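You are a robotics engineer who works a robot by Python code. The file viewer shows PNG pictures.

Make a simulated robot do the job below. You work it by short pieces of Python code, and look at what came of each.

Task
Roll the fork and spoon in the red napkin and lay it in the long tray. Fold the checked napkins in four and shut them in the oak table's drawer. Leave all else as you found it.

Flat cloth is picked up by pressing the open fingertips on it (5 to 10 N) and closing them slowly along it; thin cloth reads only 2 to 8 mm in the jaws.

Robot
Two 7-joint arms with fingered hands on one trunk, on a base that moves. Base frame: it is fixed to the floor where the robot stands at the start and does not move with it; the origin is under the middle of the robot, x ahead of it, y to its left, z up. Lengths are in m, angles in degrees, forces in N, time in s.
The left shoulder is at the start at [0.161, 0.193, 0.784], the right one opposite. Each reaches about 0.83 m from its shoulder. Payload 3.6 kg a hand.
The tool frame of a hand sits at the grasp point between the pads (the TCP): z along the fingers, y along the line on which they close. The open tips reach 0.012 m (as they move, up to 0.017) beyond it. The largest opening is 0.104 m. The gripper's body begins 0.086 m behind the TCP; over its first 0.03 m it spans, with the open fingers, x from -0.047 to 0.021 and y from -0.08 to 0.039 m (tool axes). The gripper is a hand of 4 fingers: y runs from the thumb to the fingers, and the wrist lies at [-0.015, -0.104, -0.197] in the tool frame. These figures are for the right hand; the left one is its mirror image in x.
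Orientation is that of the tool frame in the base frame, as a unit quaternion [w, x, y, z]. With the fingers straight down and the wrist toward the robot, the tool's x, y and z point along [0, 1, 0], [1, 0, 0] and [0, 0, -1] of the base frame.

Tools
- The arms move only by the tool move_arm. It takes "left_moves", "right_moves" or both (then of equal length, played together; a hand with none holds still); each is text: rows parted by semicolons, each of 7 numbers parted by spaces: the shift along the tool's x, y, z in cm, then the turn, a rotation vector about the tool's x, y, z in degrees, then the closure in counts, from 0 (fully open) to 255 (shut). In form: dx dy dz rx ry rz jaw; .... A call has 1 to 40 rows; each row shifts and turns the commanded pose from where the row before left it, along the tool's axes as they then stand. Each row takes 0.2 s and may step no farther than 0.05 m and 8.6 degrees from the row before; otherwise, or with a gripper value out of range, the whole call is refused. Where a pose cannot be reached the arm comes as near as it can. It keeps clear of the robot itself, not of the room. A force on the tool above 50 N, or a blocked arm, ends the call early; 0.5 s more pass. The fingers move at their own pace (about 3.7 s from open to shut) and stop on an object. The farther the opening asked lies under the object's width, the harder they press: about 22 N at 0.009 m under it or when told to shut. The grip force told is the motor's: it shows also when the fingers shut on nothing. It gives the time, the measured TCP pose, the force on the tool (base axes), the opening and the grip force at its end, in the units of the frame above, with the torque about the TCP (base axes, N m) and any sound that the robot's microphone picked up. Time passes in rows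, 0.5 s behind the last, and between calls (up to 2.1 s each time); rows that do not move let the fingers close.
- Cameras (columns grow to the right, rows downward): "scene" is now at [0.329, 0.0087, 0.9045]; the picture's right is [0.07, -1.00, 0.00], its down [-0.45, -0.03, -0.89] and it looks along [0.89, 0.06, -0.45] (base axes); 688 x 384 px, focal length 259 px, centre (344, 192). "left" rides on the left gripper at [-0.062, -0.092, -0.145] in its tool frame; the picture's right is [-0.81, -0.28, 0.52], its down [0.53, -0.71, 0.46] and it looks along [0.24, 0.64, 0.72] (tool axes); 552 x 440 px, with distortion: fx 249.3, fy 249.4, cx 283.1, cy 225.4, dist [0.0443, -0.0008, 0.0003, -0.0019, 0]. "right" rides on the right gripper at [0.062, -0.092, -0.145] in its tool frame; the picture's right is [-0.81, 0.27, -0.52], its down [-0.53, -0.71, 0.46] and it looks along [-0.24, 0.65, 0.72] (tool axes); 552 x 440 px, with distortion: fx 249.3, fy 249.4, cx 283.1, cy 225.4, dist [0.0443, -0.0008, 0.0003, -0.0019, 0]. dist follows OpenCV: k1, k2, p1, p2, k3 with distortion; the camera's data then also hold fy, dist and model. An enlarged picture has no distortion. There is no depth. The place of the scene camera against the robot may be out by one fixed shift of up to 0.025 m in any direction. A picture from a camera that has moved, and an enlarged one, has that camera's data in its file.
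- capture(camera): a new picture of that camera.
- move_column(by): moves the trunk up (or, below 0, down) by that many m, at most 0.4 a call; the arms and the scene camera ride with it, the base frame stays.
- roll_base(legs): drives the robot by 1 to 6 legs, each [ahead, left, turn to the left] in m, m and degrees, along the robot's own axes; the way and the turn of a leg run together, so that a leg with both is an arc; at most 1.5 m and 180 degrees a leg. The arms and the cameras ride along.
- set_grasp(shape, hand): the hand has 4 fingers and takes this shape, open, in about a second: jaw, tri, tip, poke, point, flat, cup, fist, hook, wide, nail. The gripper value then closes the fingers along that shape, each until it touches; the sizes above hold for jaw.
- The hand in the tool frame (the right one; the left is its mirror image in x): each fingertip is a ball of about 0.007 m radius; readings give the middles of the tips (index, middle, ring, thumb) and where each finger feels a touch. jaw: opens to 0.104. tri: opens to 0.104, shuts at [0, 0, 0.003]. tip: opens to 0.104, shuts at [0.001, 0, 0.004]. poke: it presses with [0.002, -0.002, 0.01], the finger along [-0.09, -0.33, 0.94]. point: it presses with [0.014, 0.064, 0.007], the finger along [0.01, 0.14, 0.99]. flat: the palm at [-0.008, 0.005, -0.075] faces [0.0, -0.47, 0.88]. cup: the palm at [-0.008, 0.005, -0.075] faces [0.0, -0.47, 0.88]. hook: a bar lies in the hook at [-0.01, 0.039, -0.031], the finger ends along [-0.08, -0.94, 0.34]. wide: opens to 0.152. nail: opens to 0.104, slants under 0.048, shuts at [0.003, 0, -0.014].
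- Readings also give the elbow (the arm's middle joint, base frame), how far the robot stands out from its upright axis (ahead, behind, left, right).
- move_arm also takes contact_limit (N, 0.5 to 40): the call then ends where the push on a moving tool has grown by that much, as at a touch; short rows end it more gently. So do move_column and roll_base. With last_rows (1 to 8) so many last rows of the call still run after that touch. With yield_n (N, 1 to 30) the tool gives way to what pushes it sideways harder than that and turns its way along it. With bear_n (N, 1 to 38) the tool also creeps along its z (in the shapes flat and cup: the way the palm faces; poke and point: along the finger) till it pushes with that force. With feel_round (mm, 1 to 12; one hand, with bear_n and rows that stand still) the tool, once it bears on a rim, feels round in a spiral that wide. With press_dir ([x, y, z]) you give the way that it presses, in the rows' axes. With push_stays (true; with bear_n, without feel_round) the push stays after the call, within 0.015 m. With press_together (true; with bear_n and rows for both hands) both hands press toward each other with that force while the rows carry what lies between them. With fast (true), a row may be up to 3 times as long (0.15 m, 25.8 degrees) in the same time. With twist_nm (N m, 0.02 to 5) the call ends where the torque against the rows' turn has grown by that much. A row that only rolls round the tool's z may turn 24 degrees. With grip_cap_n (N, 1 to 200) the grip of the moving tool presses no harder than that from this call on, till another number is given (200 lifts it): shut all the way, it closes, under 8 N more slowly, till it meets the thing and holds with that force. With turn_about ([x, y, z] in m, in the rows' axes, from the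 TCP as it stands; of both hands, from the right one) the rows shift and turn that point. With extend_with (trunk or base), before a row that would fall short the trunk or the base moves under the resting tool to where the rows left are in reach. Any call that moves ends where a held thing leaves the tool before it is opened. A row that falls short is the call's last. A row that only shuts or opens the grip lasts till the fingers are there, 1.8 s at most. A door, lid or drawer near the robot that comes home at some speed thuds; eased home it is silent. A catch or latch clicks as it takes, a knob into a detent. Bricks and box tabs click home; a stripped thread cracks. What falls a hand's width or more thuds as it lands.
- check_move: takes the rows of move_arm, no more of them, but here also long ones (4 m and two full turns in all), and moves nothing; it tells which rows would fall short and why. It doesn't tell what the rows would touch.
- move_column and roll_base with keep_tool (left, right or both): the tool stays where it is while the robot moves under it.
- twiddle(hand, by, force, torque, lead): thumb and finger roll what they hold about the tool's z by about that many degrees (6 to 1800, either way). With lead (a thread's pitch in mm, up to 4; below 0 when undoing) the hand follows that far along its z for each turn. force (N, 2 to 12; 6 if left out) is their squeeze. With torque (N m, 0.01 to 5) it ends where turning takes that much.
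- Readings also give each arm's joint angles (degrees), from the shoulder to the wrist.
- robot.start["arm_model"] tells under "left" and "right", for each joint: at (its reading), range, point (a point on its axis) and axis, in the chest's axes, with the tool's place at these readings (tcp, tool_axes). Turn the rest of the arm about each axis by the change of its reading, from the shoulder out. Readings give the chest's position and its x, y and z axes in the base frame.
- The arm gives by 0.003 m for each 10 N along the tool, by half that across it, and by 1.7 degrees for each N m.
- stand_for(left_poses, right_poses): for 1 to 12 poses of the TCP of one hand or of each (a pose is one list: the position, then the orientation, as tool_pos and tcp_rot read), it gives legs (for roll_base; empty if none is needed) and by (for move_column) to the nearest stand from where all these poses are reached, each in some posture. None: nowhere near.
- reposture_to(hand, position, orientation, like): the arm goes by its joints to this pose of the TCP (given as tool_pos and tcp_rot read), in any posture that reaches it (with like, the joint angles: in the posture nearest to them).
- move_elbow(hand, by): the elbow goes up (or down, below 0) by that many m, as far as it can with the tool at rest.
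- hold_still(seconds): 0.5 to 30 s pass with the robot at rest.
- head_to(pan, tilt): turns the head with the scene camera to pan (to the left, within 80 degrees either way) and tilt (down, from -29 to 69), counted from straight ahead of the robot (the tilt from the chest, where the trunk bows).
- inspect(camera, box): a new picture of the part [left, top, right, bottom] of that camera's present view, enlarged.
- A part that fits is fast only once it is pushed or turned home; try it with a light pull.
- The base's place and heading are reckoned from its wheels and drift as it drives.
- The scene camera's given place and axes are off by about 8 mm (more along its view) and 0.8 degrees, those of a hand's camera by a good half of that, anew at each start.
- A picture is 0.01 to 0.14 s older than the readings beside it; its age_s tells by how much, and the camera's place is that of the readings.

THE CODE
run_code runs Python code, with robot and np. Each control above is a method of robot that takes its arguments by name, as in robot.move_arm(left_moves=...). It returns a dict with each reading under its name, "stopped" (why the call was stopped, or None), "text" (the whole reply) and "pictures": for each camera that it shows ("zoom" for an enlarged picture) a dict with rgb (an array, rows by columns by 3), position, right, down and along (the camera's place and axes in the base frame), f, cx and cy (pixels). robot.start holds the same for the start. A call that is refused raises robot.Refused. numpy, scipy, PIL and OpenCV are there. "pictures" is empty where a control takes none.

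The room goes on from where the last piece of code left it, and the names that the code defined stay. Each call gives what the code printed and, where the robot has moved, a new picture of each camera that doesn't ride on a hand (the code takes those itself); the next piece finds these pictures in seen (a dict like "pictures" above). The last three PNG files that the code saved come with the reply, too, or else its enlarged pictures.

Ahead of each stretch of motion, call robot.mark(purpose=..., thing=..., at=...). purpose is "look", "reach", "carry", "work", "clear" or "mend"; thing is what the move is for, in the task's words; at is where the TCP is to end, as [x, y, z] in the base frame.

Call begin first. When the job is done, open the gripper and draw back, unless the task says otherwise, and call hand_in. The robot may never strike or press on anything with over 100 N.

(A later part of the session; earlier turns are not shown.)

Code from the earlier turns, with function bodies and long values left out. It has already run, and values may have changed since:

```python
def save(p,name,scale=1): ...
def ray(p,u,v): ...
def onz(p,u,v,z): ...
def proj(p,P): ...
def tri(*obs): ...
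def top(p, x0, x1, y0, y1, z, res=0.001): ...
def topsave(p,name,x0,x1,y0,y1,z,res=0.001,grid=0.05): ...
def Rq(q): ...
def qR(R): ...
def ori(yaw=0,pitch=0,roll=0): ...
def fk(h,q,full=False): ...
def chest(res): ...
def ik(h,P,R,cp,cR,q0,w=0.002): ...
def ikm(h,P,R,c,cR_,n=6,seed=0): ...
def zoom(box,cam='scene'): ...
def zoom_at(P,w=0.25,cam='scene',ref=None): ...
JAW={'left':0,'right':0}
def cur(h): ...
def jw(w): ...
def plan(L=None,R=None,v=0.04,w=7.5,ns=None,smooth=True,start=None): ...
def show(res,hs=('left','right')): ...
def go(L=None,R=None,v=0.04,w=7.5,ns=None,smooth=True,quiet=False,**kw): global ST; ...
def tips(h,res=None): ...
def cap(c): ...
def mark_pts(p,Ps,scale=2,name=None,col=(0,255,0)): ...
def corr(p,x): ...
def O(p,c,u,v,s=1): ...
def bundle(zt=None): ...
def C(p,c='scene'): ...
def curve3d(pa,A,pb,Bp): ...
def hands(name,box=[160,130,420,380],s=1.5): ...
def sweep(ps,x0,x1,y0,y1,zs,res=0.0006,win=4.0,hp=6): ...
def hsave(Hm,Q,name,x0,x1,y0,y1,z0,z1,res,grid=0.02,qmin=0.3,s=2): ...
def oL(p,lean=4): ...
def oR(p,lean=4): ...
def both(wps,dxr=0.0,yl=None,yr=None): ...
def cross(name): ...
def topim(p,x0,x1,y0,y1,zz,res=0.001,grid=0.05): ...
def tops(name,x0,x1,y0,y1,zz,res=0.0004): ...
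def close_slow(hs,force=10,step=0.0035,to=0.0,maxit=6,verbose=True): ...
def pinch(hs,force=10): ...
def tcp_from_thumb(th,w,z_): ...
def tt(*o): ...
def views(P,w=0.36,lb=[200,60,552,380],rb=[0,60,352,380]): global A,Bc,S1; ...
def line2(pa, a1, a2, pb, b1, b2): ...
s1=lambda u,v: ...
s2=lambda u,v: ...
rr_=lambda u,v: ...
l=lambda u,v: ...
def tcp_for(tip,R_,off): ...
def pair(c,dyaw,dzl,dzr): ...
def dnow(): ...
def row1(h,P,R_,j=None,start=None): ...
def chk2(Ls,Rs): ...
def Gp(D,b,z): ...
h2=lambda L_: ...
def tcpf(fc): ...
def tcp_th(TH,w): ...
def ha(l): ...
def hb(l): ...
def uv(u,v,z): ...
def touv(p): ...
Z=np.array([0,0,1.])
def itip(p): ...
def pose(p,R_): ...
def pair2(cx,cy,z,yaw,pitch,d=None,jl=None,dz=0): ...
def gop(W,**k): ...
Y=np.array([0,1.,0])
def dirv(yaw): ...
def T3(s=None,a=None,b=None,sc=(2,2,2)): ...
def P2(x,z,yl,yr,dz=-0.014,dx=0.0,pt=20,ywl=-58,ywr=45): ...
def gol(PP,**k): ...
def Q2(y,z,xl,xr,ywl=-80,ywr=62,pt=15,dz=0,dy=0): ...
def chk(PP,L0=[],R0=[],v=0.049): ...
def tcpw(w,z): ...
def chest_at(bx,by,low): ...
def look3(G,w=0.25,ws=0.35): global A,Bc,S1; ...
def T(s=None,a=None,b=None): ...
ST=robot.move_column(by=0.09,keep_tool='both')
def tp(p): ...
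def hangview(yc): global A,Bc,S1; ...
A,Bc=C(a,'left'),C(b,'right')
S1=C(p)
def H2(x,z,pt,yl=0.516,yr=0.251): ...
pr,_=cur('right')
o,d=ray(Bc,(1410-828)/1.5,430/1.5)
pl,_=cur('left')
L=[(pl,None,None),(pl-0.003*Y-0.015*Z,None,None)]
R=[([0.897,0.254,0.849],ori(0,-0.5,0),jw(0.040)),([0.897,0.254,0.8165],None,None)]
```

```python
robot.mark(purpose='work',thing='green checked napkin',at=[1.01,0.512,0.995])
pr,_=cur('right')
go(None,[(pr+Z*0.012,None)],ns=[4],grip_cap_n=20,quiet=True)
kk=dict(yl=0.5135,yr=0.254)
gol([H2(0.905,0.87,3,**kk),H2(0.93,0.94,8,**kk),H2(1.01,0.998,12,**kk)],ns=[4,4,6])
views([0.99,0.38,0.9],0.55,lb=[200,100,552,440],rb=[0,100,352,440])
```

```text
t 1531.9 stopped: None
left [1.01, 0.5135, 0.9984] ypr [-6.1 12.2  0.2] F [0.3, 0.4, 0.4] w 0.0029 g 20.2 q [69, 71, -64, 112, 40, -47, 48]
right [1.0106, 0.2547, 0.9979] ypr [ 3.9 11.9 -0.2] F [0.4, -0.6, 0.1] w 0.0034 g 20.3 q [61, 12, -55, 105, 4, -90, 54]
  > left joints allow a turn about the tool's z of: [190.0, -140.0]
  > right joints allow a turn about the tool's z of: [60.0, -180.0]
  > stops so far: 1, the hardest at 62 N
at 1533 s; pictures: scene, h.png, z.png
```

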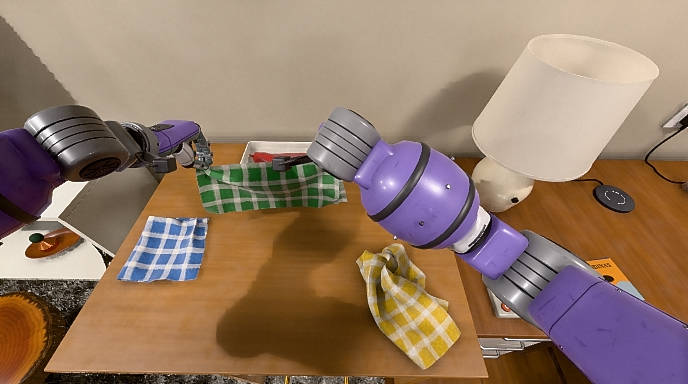

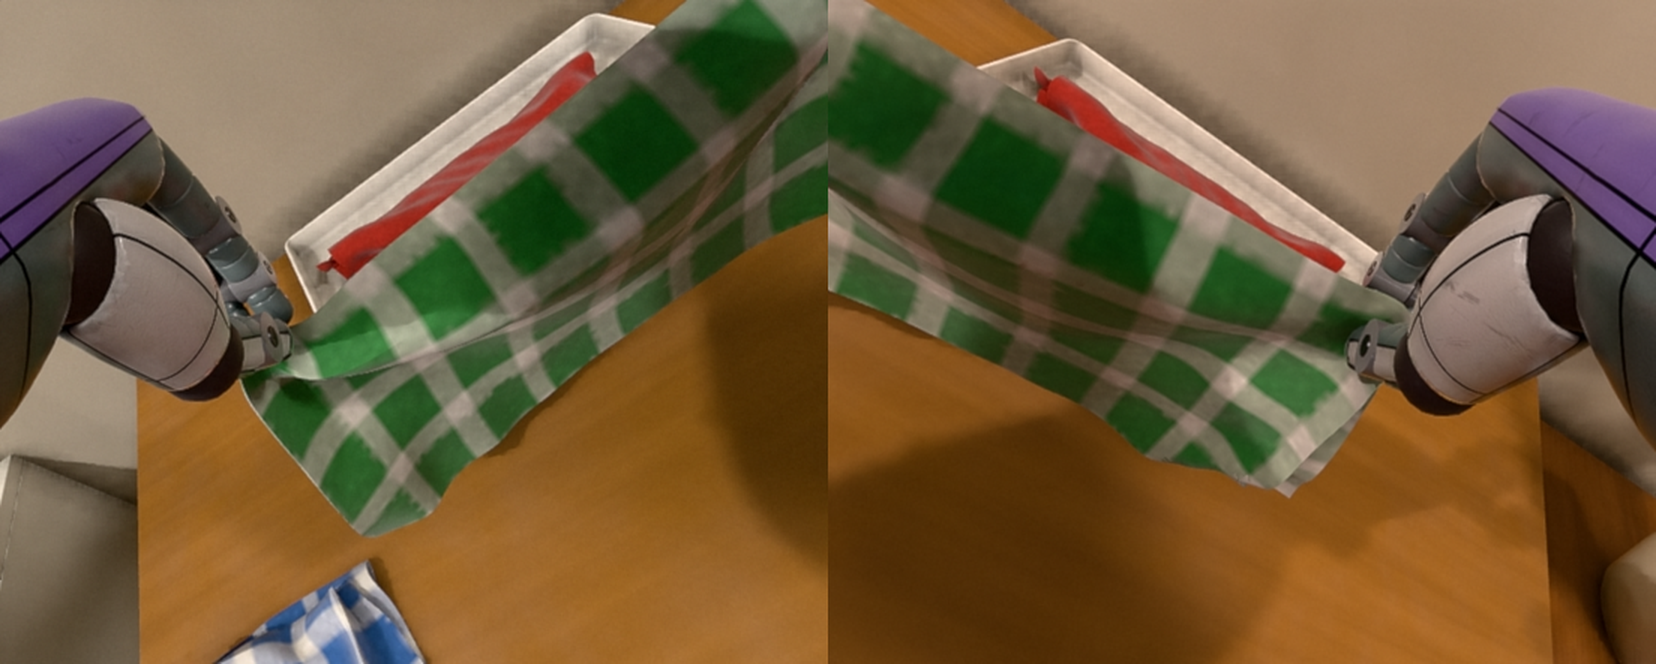

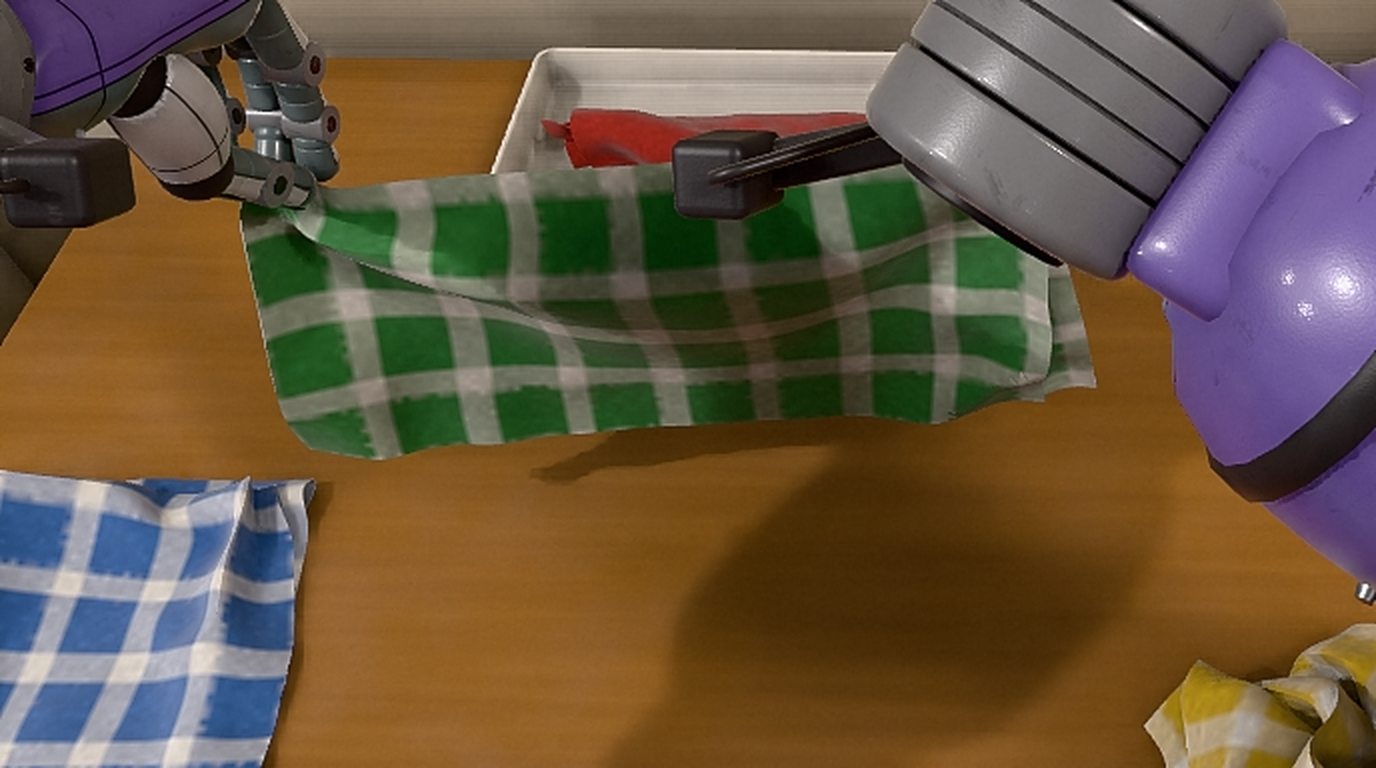

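```python
robot.mark(purpose='work',thing='green checked napkin',at=[0.86,0.513,0.826])
PP=[H2(1.025,0.955,15,**kk),H2(1.008,0.928,16,**kk),H2(0.962,0.895,18,**kk),H2(0.90,0.855,20,**kk),H2(0.858,0.826,22,**kk)]
print(chk(PP)); gol(PP,ns=[4,3,4,5,5])
views([0.93,0.38,0.81],0.5,lb=[200,100,552,440],rb=[0,100,352,440])
```

```text
every row is in reach
t 1537.6 stopped: None
left [0.8573, 0.5131, 0.8261] ypr [-6.  21.8 -0.3] F [0.9, 0.2, 0.7] w 0.0028 g 20.2 q [19, 74, -58, 116, -42, -38, 110]
right [0.8582, 0.2537, 0.8253] ypr [ 3.9 21.9  0.1] F [0.3, -0.6, -0.2] w 0.0032 g 20.4 q [32, 20, -75, 109, -37, -76, 78]
  > left joints allow a turn about the tool's z of: [30.0, -140.0]
  > right joints allow a turn about the tool's z of: [60.0, -120.0]
  > stops so far: 1, the hardest at 62 N
at 1538 s; pictures: scene, h.png, z.png
```

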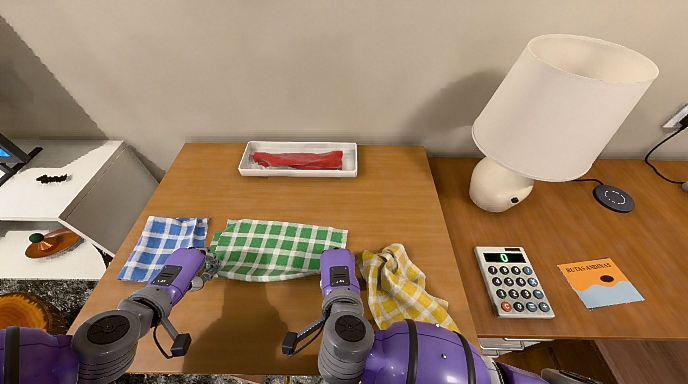

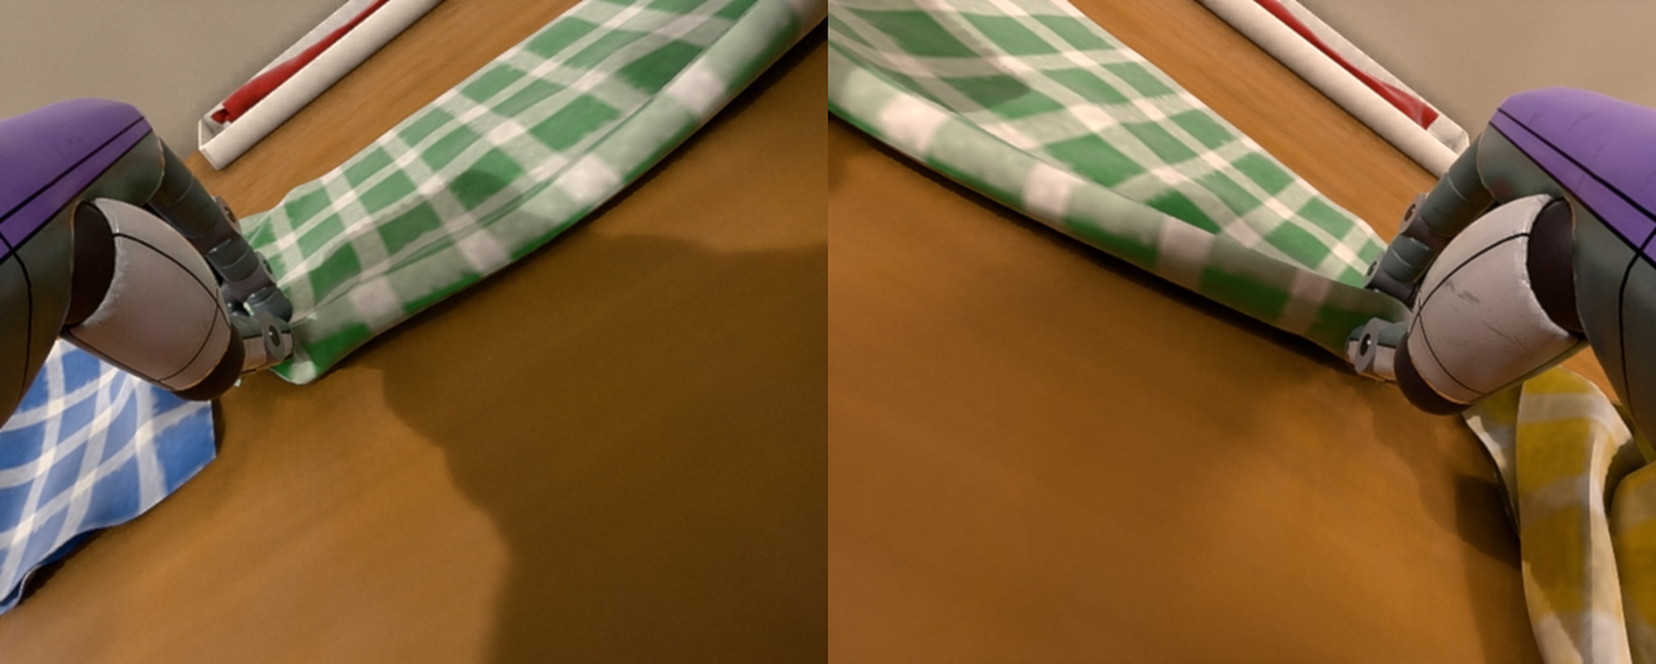

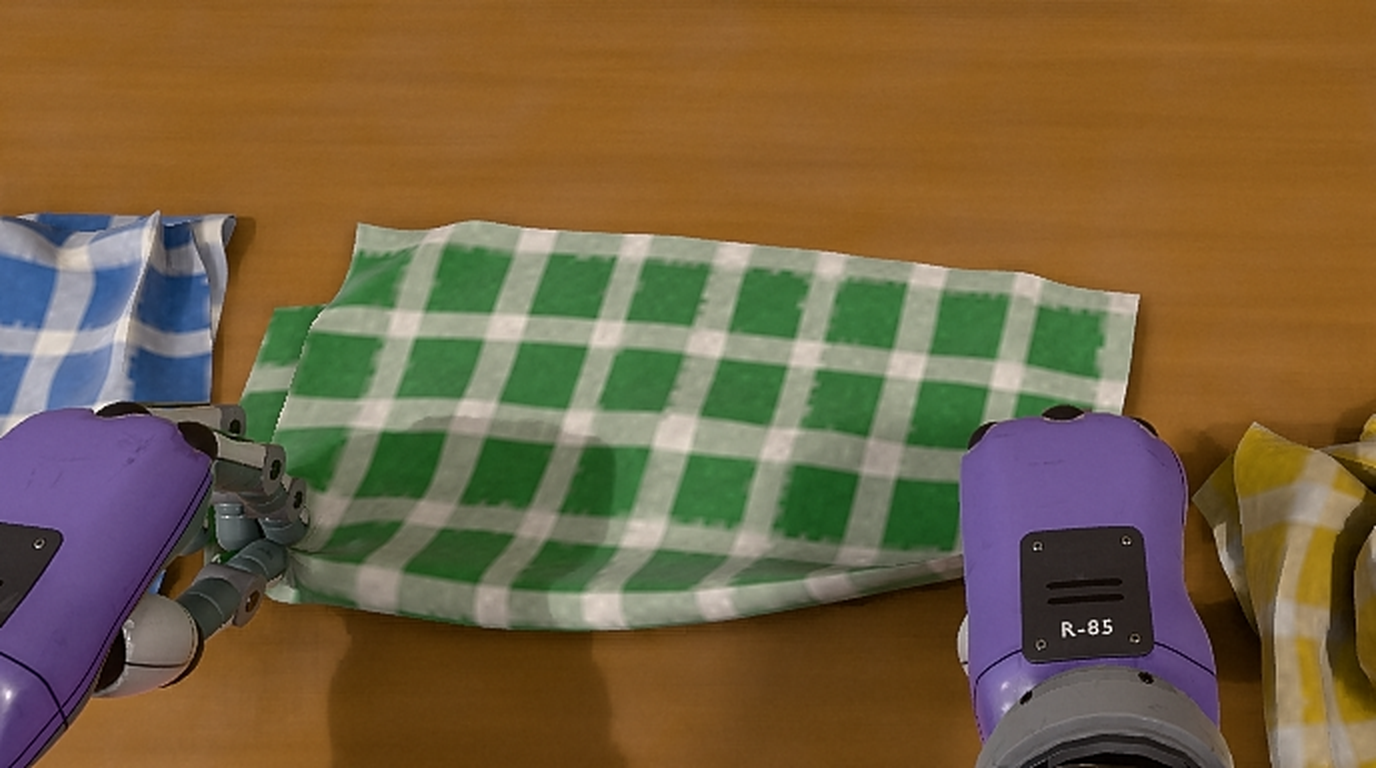

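```python
robot.mark(purpose='clear',thing='green checked napkin',at=[0.9,0.5,0.89])
pl,_=cur('left'); pr,_=cur('right')
L=[(pl+np.array([-0.008,0,0.003]),None,jw(0.028)),(pl+np.array([-0.022,0,0.055]),ori(-10,15,0),jw(0.04)),([0.90,0.52,0.895],ori(-50,5,0),jw(0.05))]
R=[(pr+np.array([-0.008,0,0.003]),None,jw(0.028)),(pr+np.array([-0.022,0,0.055]),ori(8,15,0),jw(0.04)),([0.85,0.22,0.895],ori(50,3,0),jw(0.05))]
m,e,n=plan(L,R,ns=[7,4,8]); t=robot.check_move(**m)['text']; print(t[:400])
if t.startswith('every'): go(L,R,ns=[7,4,8])
views([0.92,0.38,0.81],0.45,lb=[200,40,552,360],rb=[0,40,352,360])
```

```text
every row is in reach
left fingertips at the last pose, as now bent (base frame): [[0.903, 0.51, 0.892], [0.912, 0.522, 0.894], [0.923, 0.536, 0.896], [0.897, 0.521, 0.894]]
right fingertips at the last pose, as now bent (base frame): [[0.853, 0.229, 0.892], [0.862, 0.217, 0.894], [0.874, 0.205, 0.895], [0.847, 0.217, 0.894]]
t 1542.2 stopped: None
left [0.8998, 0.5203, 0.8946] ypr [-50.3   5.1   0.1] F [0.2, 0.5, 0.4] w 0.0491 g 0.0 q [52, 77, -63, 103, 104, -32, -46]
right [0.8502, 0.2204, 0.895] ypr [50.2  3.2 -0.3] F [0.2, -1.0, -0.5] w 0.0493 g 0.1 q [56, 40, -72, 124, 31, -60, 29]
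  > left joints allow a turn about the tool's z of: [160.0, -10.0]
  > right joints allow a turn about the tool's z of: [100.0, -220.0]
  > stops so far: 1, the hardest at 62 N
at 1542 s; pictures: scene, h.png, z.png
```

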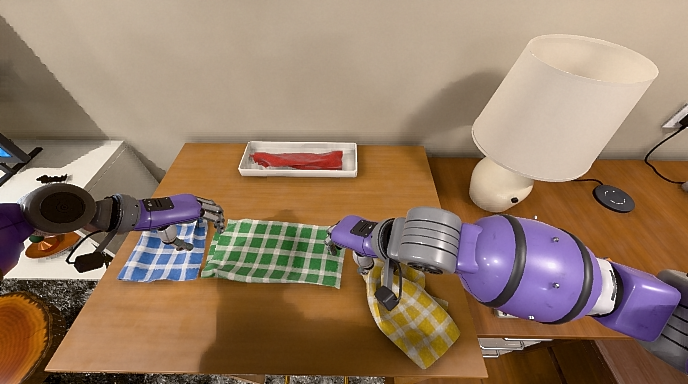

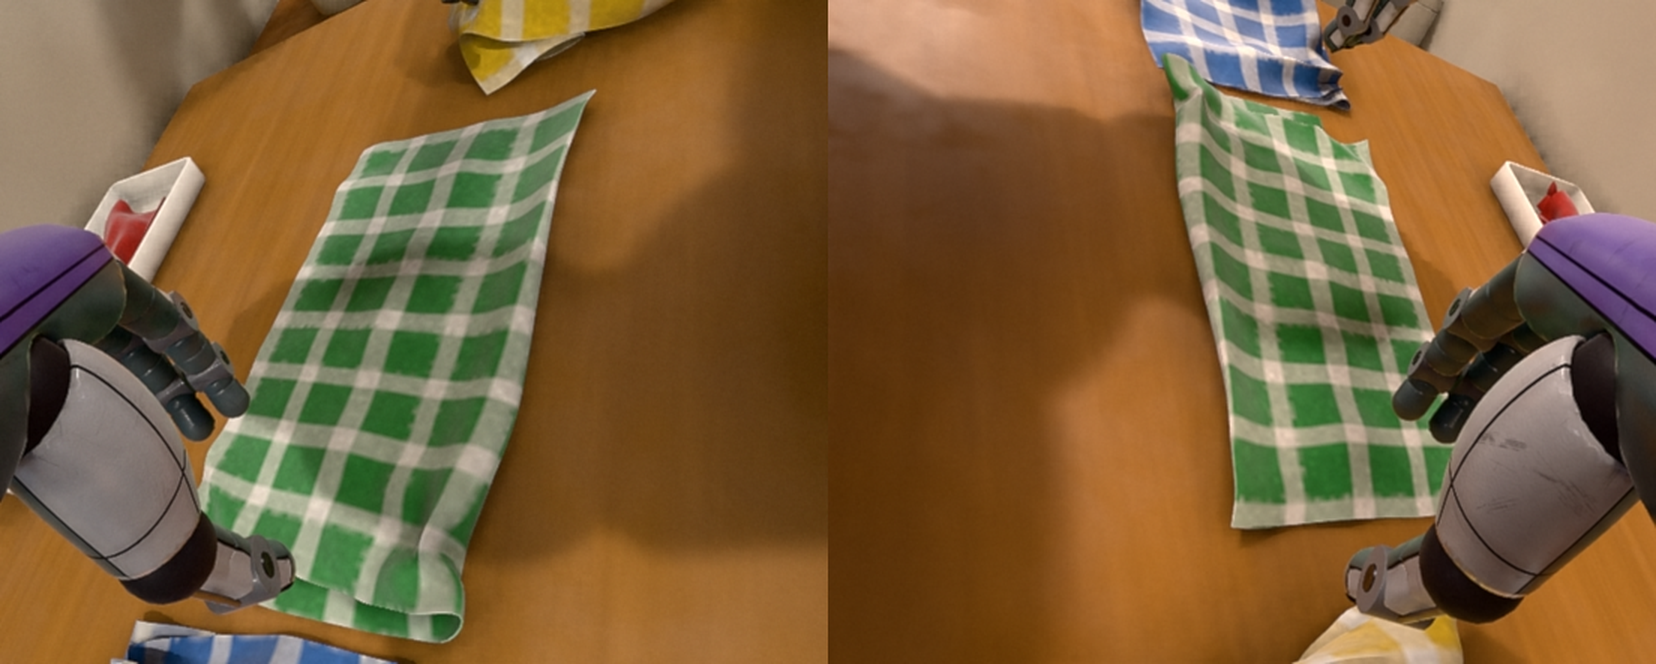

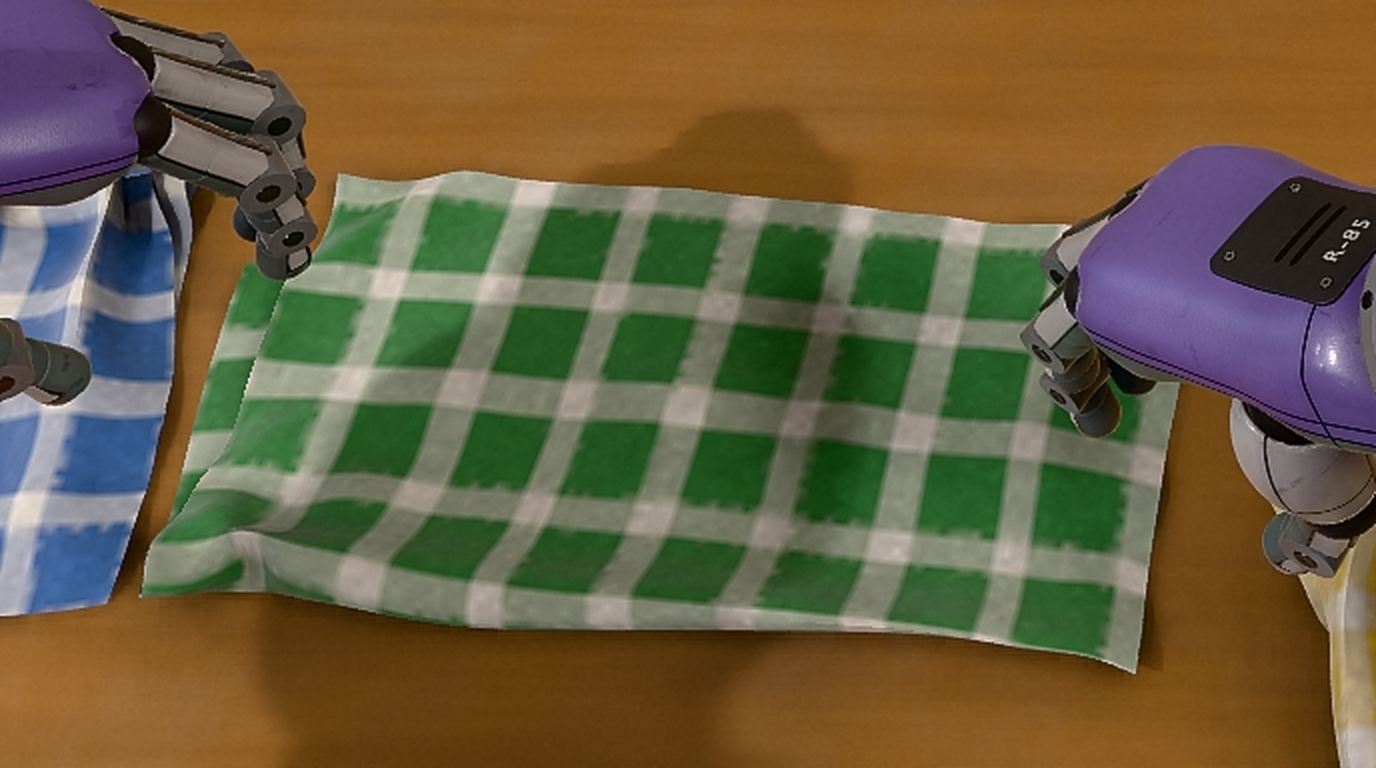

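```python
for nm,q in dict(TL=(338,175),LL=(245,268),low1=(215,355),low2=(190,450),top1=(283,285),top2=(250,385),top3=(215,465),FL=(140,597),FR=(1136,673),Fm=(600,628),Hm=(700,195)).items(): print(nm,np.round(onz(S1,q[0]/2,q[1]/2,0.805),4))
print('TR',onz(A,365/1.5,152/1.5,0.805),'FL',T((140,597),(455,638),(1163,58)))
def Q3(y,z,xl,xr,ywl=-88,ywr=78,pt=0,dy=0,dz=0,ptr=None): return ([xl,y+dy,z+dz],ori(ywl,pt,0),None),([xr,y,z],ori(ywr,pt if ptr is None else ptr,0),None)
k=dict(xl=0.945,xr=0.857)
k1=dict(k,ywl=-84,ywr=72,pt=12)
print(chk([Q3(0.505,0.86,**k),Q3(0.505,0.8165,**k),Q3(0.50,0.9,**k),Q3(0.53,1.11,**k1),Q3(0.53,1.065,**k1),Q3(0.42,0.99,**k1),Q3(0.345,0.935,**k1),Q3(0.44,0.885,**k1),Q3(0.485,0.82,**k)]))
```

```text
TL [1.0034 0.5309 0.805 ]
LL [0.9644 0.5523 0.805 ]
low1 [0.9305 0.5516 0.805 ]
low2 [0.896  0.5483 0.805 ]
top1 [0.9577 0.5369 0.805 ]
top2 [0.9194 0.5362 0.805 ]
top3 [0.8908 0.5384 0.805 ]
FL [0.8471 0.5472 0.805 ]
FR [0.8249 0.238  0.805 ]
Fm [0.838  0.4027 0.805 ]
Hm [0.9954 0.3978 0.805 ]
TR [0.9715 0.228  0.805 ] FL ([0.8434, 0.542, 0.8176], [0.0018, 0.0009, 0.0011])
every row is in reach
at 1542 s; pictures: scene
```

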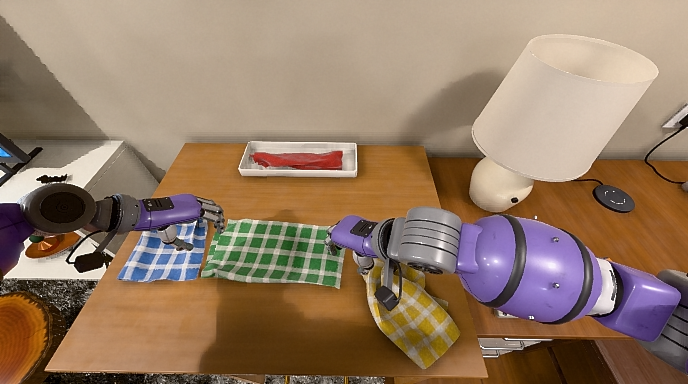

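```python
robot.mark(purpose='reach',thing='green checked napkin',at=[0.946,0.509,0.818])
Rl=ori(-90,0.5,0); Rr=ori(80,-0.5,0)
tl=np.array([0.946,0.5095,0.818]); tr=np.array([0.858,0.503,0.818])
L=[([0.955,0.525,0.875],ori(-80,2,0),None),(tl+Z*0.03,Rl,jw(0.050)),(tl,Rl,None)]
R=[([0.85,0.42,0.885],ori(72,1,0),None),(tr+Z*0.03,Rr,jw(0.050)),(tr,Rr,None)]
m,e,n=plan(L,R,ns=[6,5,4]); t=robot.check_move(**m)['text']; print(t[:400])
if t.startswith('every'):
    go(L,R,ns=[6,5,4])
    print(tips('left'),tips('right'))
    views([0.91,0.50,0.82],0.35,lb=[200,120,552,440],rb=[60,160,360,432])
```

```text
every row is in reach
left fingertips at the last pose, as now bent (base frame): [[0.94, 0.478, 0.815], [0.957, 0.478, 0.815], [0.974, 0.478, 0.819], [0.946, 0.543, 0.815]]
right fingertips at the last pose, as now bent (base frame): [[0.858, 0.535, 0.814], [0.874, 0.532, 0.814], [0.891, 0.529, 0.818], [0.852, 0.47, 0.816]]
t 1546.0 stopped: None
left [0.9459, 0.5094, 0.818] ypr [-89.7   0.6  -0. ] F [0.3, 0.6, 0.3] w 0.0491 g 0.1 q [63, 48, -64, 61, 110, -68, -95]
right [0.858, 0.5025, 0.8182] ypr [79.9 -0.3  0.3] F [-0.1, -0.8, -0.3] w 0.0493 g 0.2 q [67, -14, -86, 56, 57, -44, -10]
  > left joints allow a turn about the tool's z of: [90.0, -50.0]
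  > right joints allow a turn about the tool's z of: [60.0, -20.0]
  > stops so far: 1, the hardest at 62 N
[[0.9399 0.477  0.8144]
 [0.9565 0.4771 0.8145]
 [0.9744 0.4779 0.8185]
 [0.9456 0.5425 0.8145]] [[0.858  0.5359 0.8146]
 [0.8741 0.5323 0.8145]
 [0.8906 0.5293 0.8181]
 [0.8519 0.4702 0.8155]]
at 1546 s; pictures: scene, h.png, z.png
```

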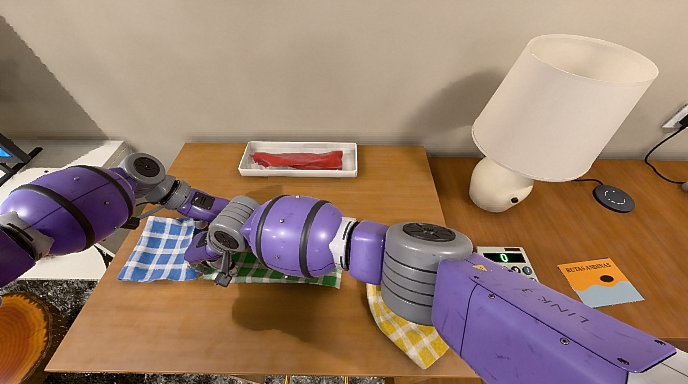

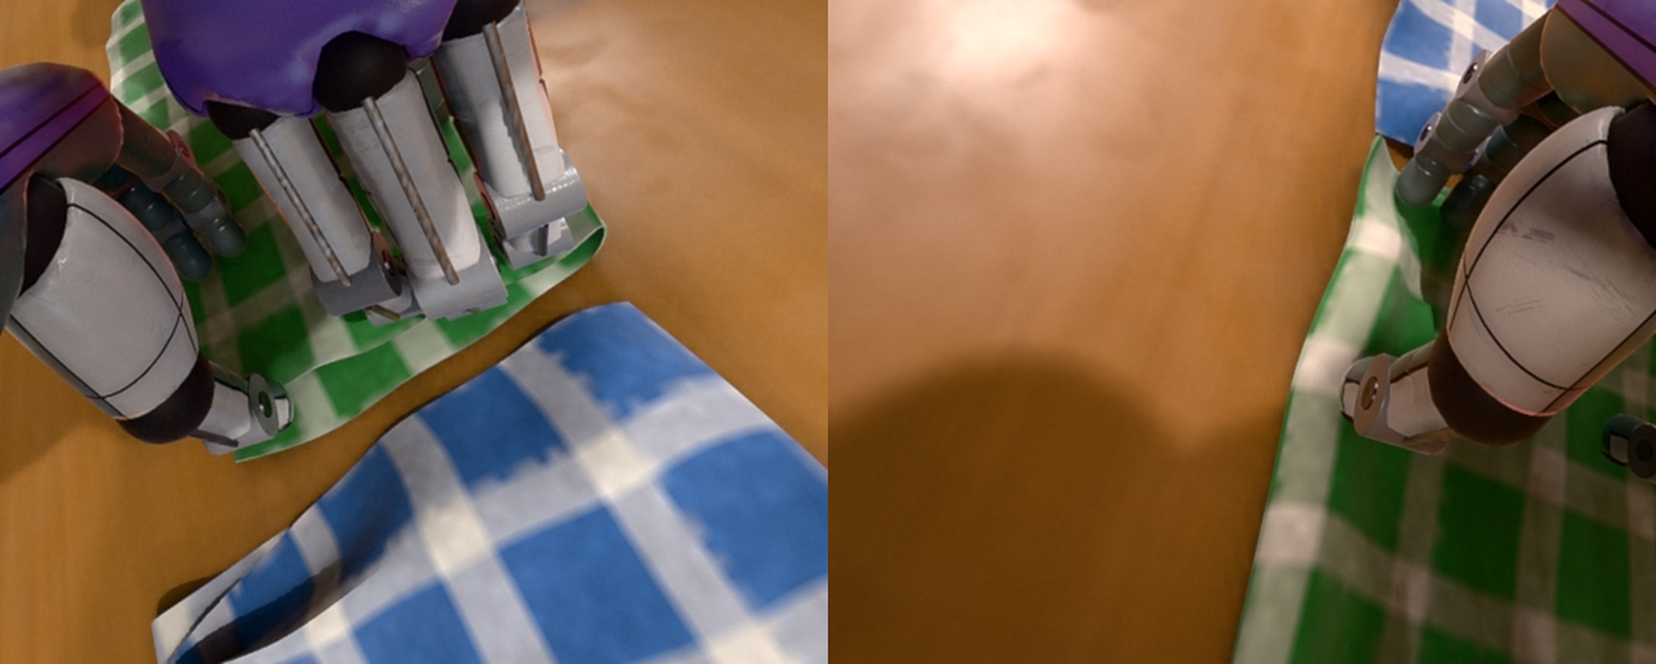

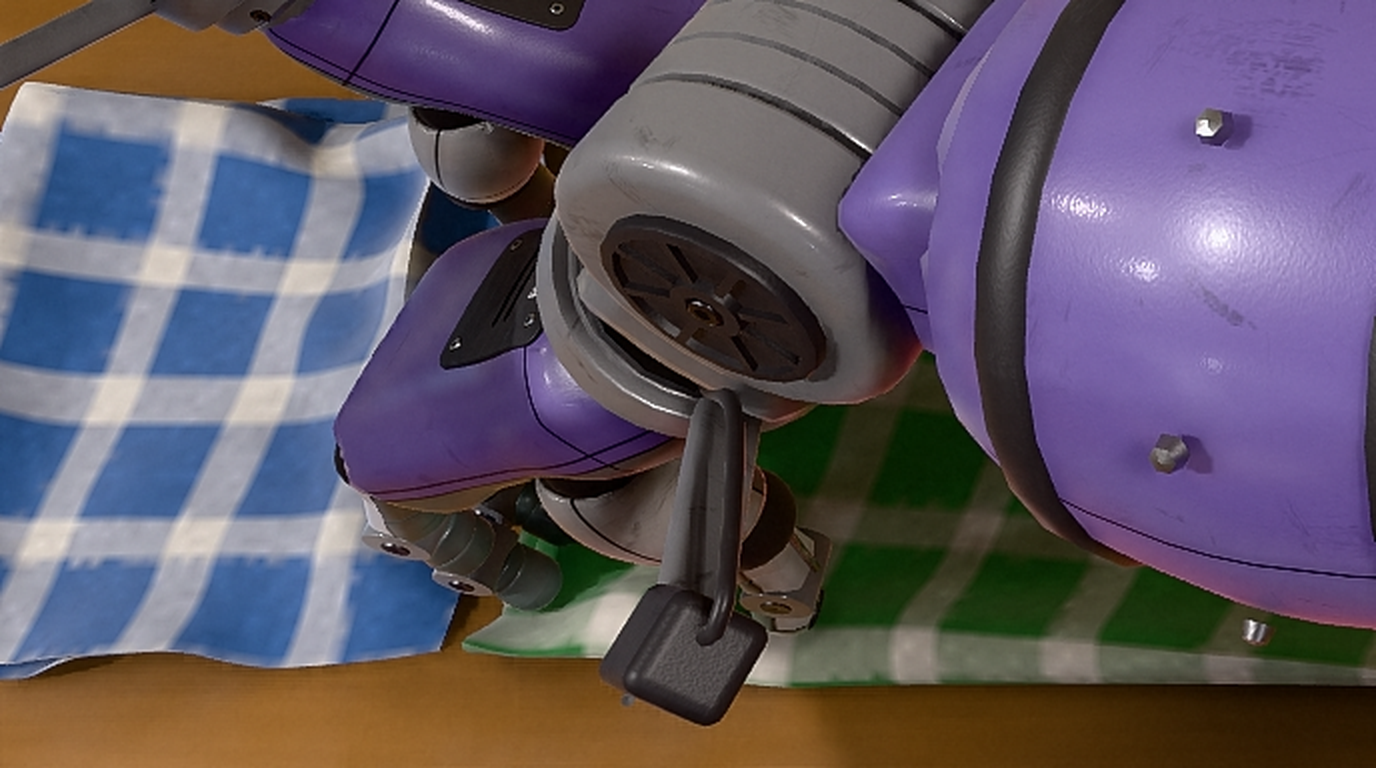

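```python
print(cur('left'), cur('right'), JAW)
```

```text
(array([0.9459, 0.5094, 0.818 ]), Rotation.from_matrix(array([[ 1.    ,  0.006 ,  0.    ],
                            [ 0.006 , -0.9999, -0.01  ],
                            [-0.    ,  0.01  , -1.    ]]))) (array([0.858 , 0.5025, 0.8182]), Rotation.from_matrix(array([[-0.9845,  0.1753, -0.0063],
                            [ 0.1753,  0.9845, -0.0035],
                            [ 0.0056, -0.0045, -1.    ]]))) {'left': 132, 'right': 132}
at 1546 s; pictures: none, as the robot has not moved
```

```python
look3([0.9,0.5,0.805],0.3,0.7)
print(tips('left'),tips('right'))
```

```text
[[0.9399 0.477  0.8144]
 [0.9565 0.4771 0.8145]
 [0.9744 0.4779 0.8185]
 [0.9456 0.5425 0.8145]] [[0.858  0.5359 0.8146]
 [0.8741 0.5323 0.8145]
 [0.8906 0.5293 0.8181]
 [0.8519 0.4702 0.8155]]
at 1546 s; pictures: h.png, z.png
```

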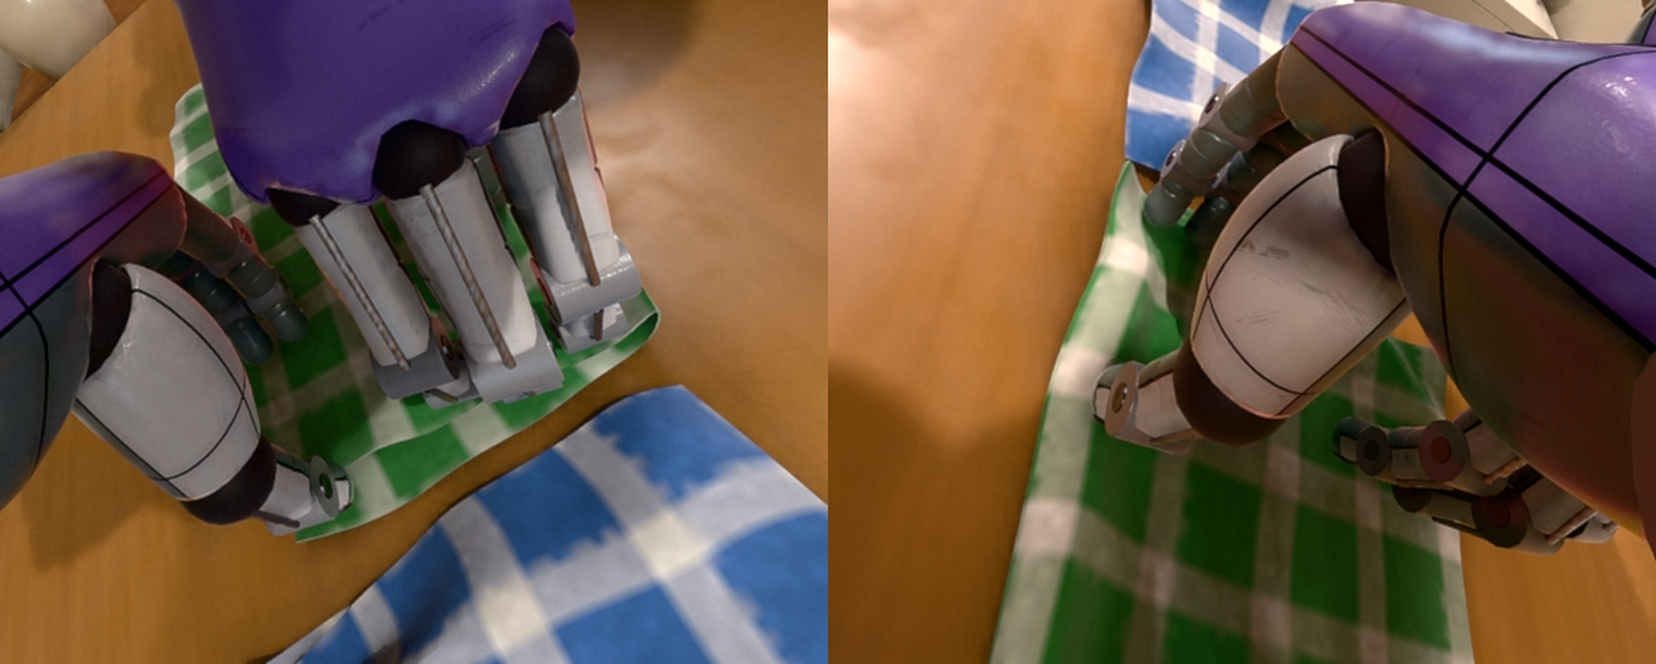

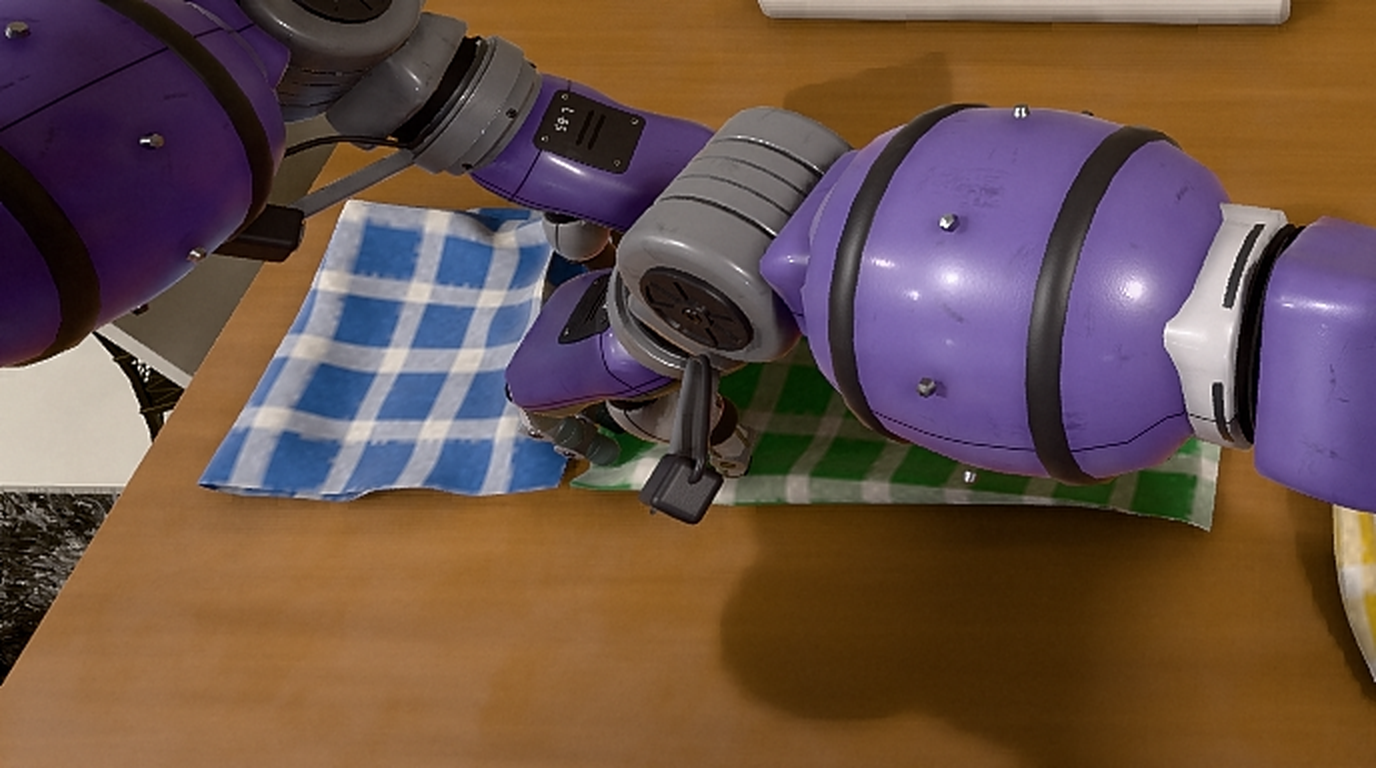

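```python
robot.mark(purpose='work',thing='green checked napkin',at=[0.946,0.509,0.815])
r=pinch(['left','right'],8)
look3([0.9,0.5,0.81],0.25,0.5)
```

```text
t 1552.7 stopped: None
left [0.9467, 0.5086, 0.8121] ypr [-89.7   0.8   0.1] F [0.5, 0.6, 8.4] w 0.0073 g 22.3 q [63, 47, -63, 59, 110, -68, -96]
right [0.8579, 0.5041, 0.8119] ypr [80.1 -0.   0. ] F [0.3, -1.8, 8.8] w 0.0059 g 21.7 q [66, -15, -86, 54, 58, -42, -12]
  > left_mean force: [-0.17, 0.56, 8.54]
  > right_mean force: [0.85, -0.57, 8.42]
  > left joints allow a turn about the tool's z of: [80.0, -50.0]
  > right joints allow a turn about the tool's z of: [50.0, -20.0]
  > stops so far: 1, the hardest at 62 N
[[-0.006, 0.0118, 0.0033], [0.0116, 0.0102, 0.0023], [0.0267, 0.0069, 0.0001], [-0.0019, -0.0038, 0.0011]]
[[0.0075, 0.0074, 0.0023], [-0.0103, 0.0087, 0.0036], [-0.0278, 0.0069, 0.0007], [-0.0004, -0.0066, 0.0008]]
at 1553 s; pictures: scene, h.png, z.png
```

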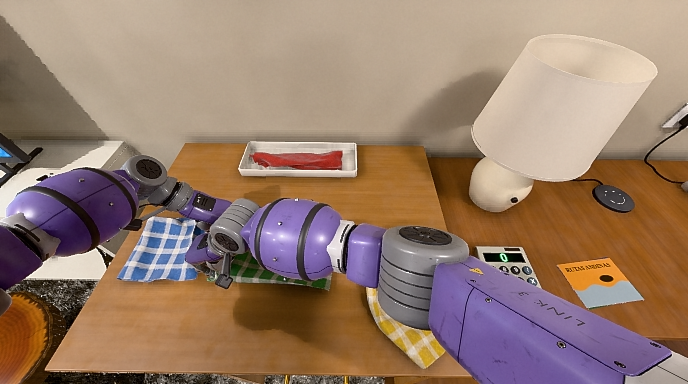

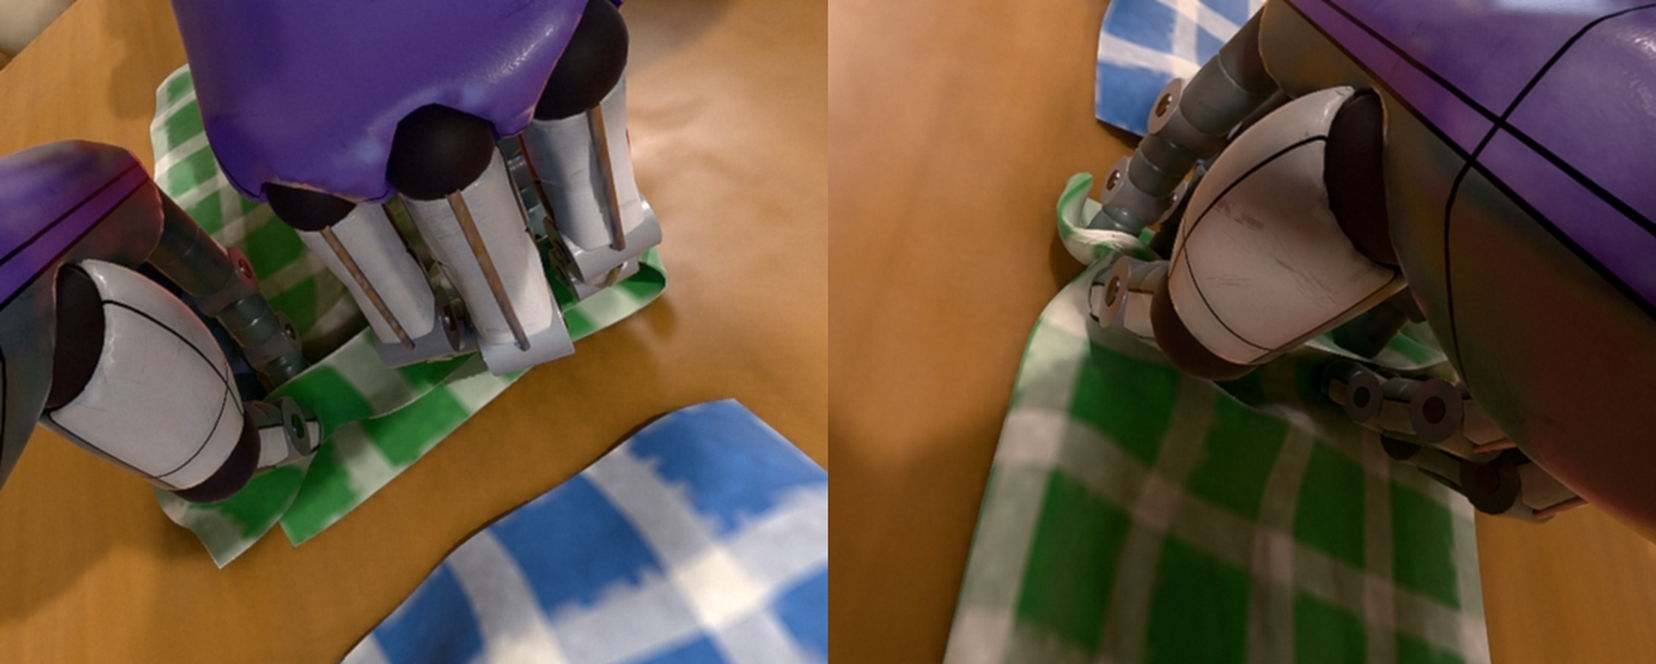

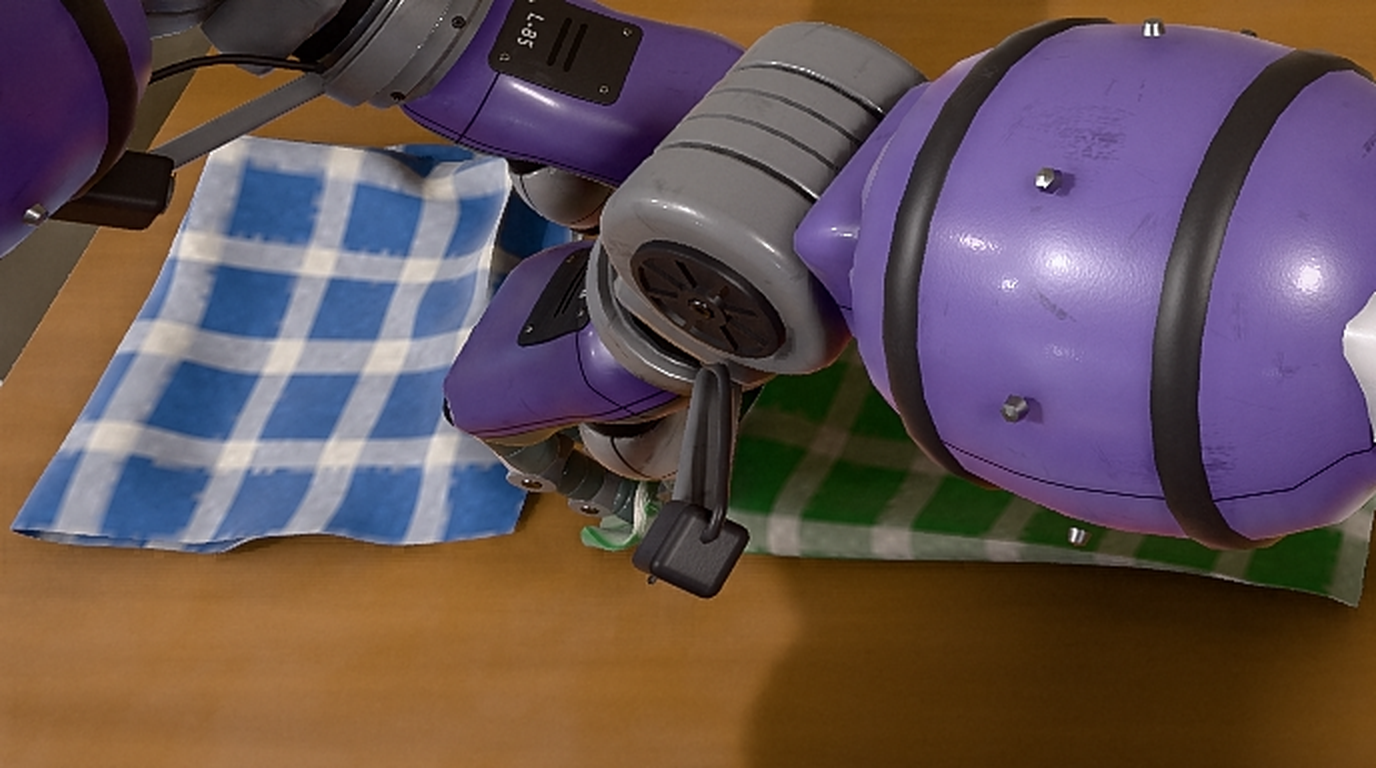

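```python
robot.mark(purpose='work',thing='green checked napkin',at=[0.945,0.505,0.888])
pl,rl=cur('left'); pr,rr=cur('right')
r=go(L=[([0.946,0.5086,0.824],None)],R=[([0.858,0.504,0.824],None)],ns=[4],grip_cap_n=20,smooth=False)
print(ST['left_fingertips'],ST['right_fingertips'])
if not r['stopped'] and ST['left_gripper_width']>0.002 and ST['right_gripper_width']>0.002:
    r=gol([Q3(0.502,0.845,0.945,0.859,-88,78,3,dy=0.003),Q3(0.50,0.888,0.945,0.859,-86,75,8,dy=0.002)],ns=[3,3])
    print(ST['left_fingertips'],ST['right_fingertips'])
look3([0.9,0.5,0.86],0.3,0.5)
```

```text
t 1554.6 stopped: None
left [0.945, 0.5098, 0.8193] ypr [-89.7   0.6  -0. ] F [0.4, 0.0, 0.5] w 0.0055 g 19.8 q [63, 49, -63, 62, 109, -68, -95]
right [0.8582, 0.5022, 0.8192] ypr [80.  -0.4  0.1] F [0.3, -0.5, -0.3] w 0.0059 g 20.0 q [67, -14, -86, 56, 57, -44, -10]
  > left joints allow a turn about the tool's z of: [90.0, -50.0]
  > right joints allow a turn about the tool's z of: [50.0, -20.0]
  > stops so far: 1, the hardest at 62 N
[[-0.0049, 0.0108, 0.0033], [0.0116, 0.0102, 0.0023], [0.0275, 0.0065, 0.0009], [-0.0007, -0.0044, 0.001]] [[0.0045, 0.0083, 0.0031], [-0.0103, 0.0087, 0.0036], [-0.0283, 0.0054, -0.0005], [-0.0005, -0.0054, 0.0008]]
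t 1556.3 stopped: None
left [0.9453, 0.5014, 0.8879] ypr [-86.    7.9  -0. ] F [-0.2, 0.6, 0.0] w 0.0055 g 20.1 q [63, 56, -58, 71, 116, -70, -89]
right [0.8588, 0.5003, 0.888] ypr [75.   7.8  0.2] F [0.4, -0.5, -0.6] w 0.0053 g 19.9 q [71, -5, -86, 77, 48, -44, 9]
  > left joints allow a turn about the tool's z of: [100.0, -50.0]
  > right joints allow a turn about the tool's z of: [70.0, -50.0]
  > stops so far: 1, the hardest at 62 N
[[-0.0049, 0.0108, 0.0033], [0.0116, 0.0102, 0.0023], [0.0275, 0.0065, 0.0009], [-0.0007, -0.0044, 0.001]] [[0.0062, 0.0087, 0.0021], [-0.0103, 0.0087, 0.0036], [-0.0283, 0.0054, -0.0005], [-0.0006, -0.0057, 0.0012]]
at 1556 s; pictures: scene, h.png, z.png
```

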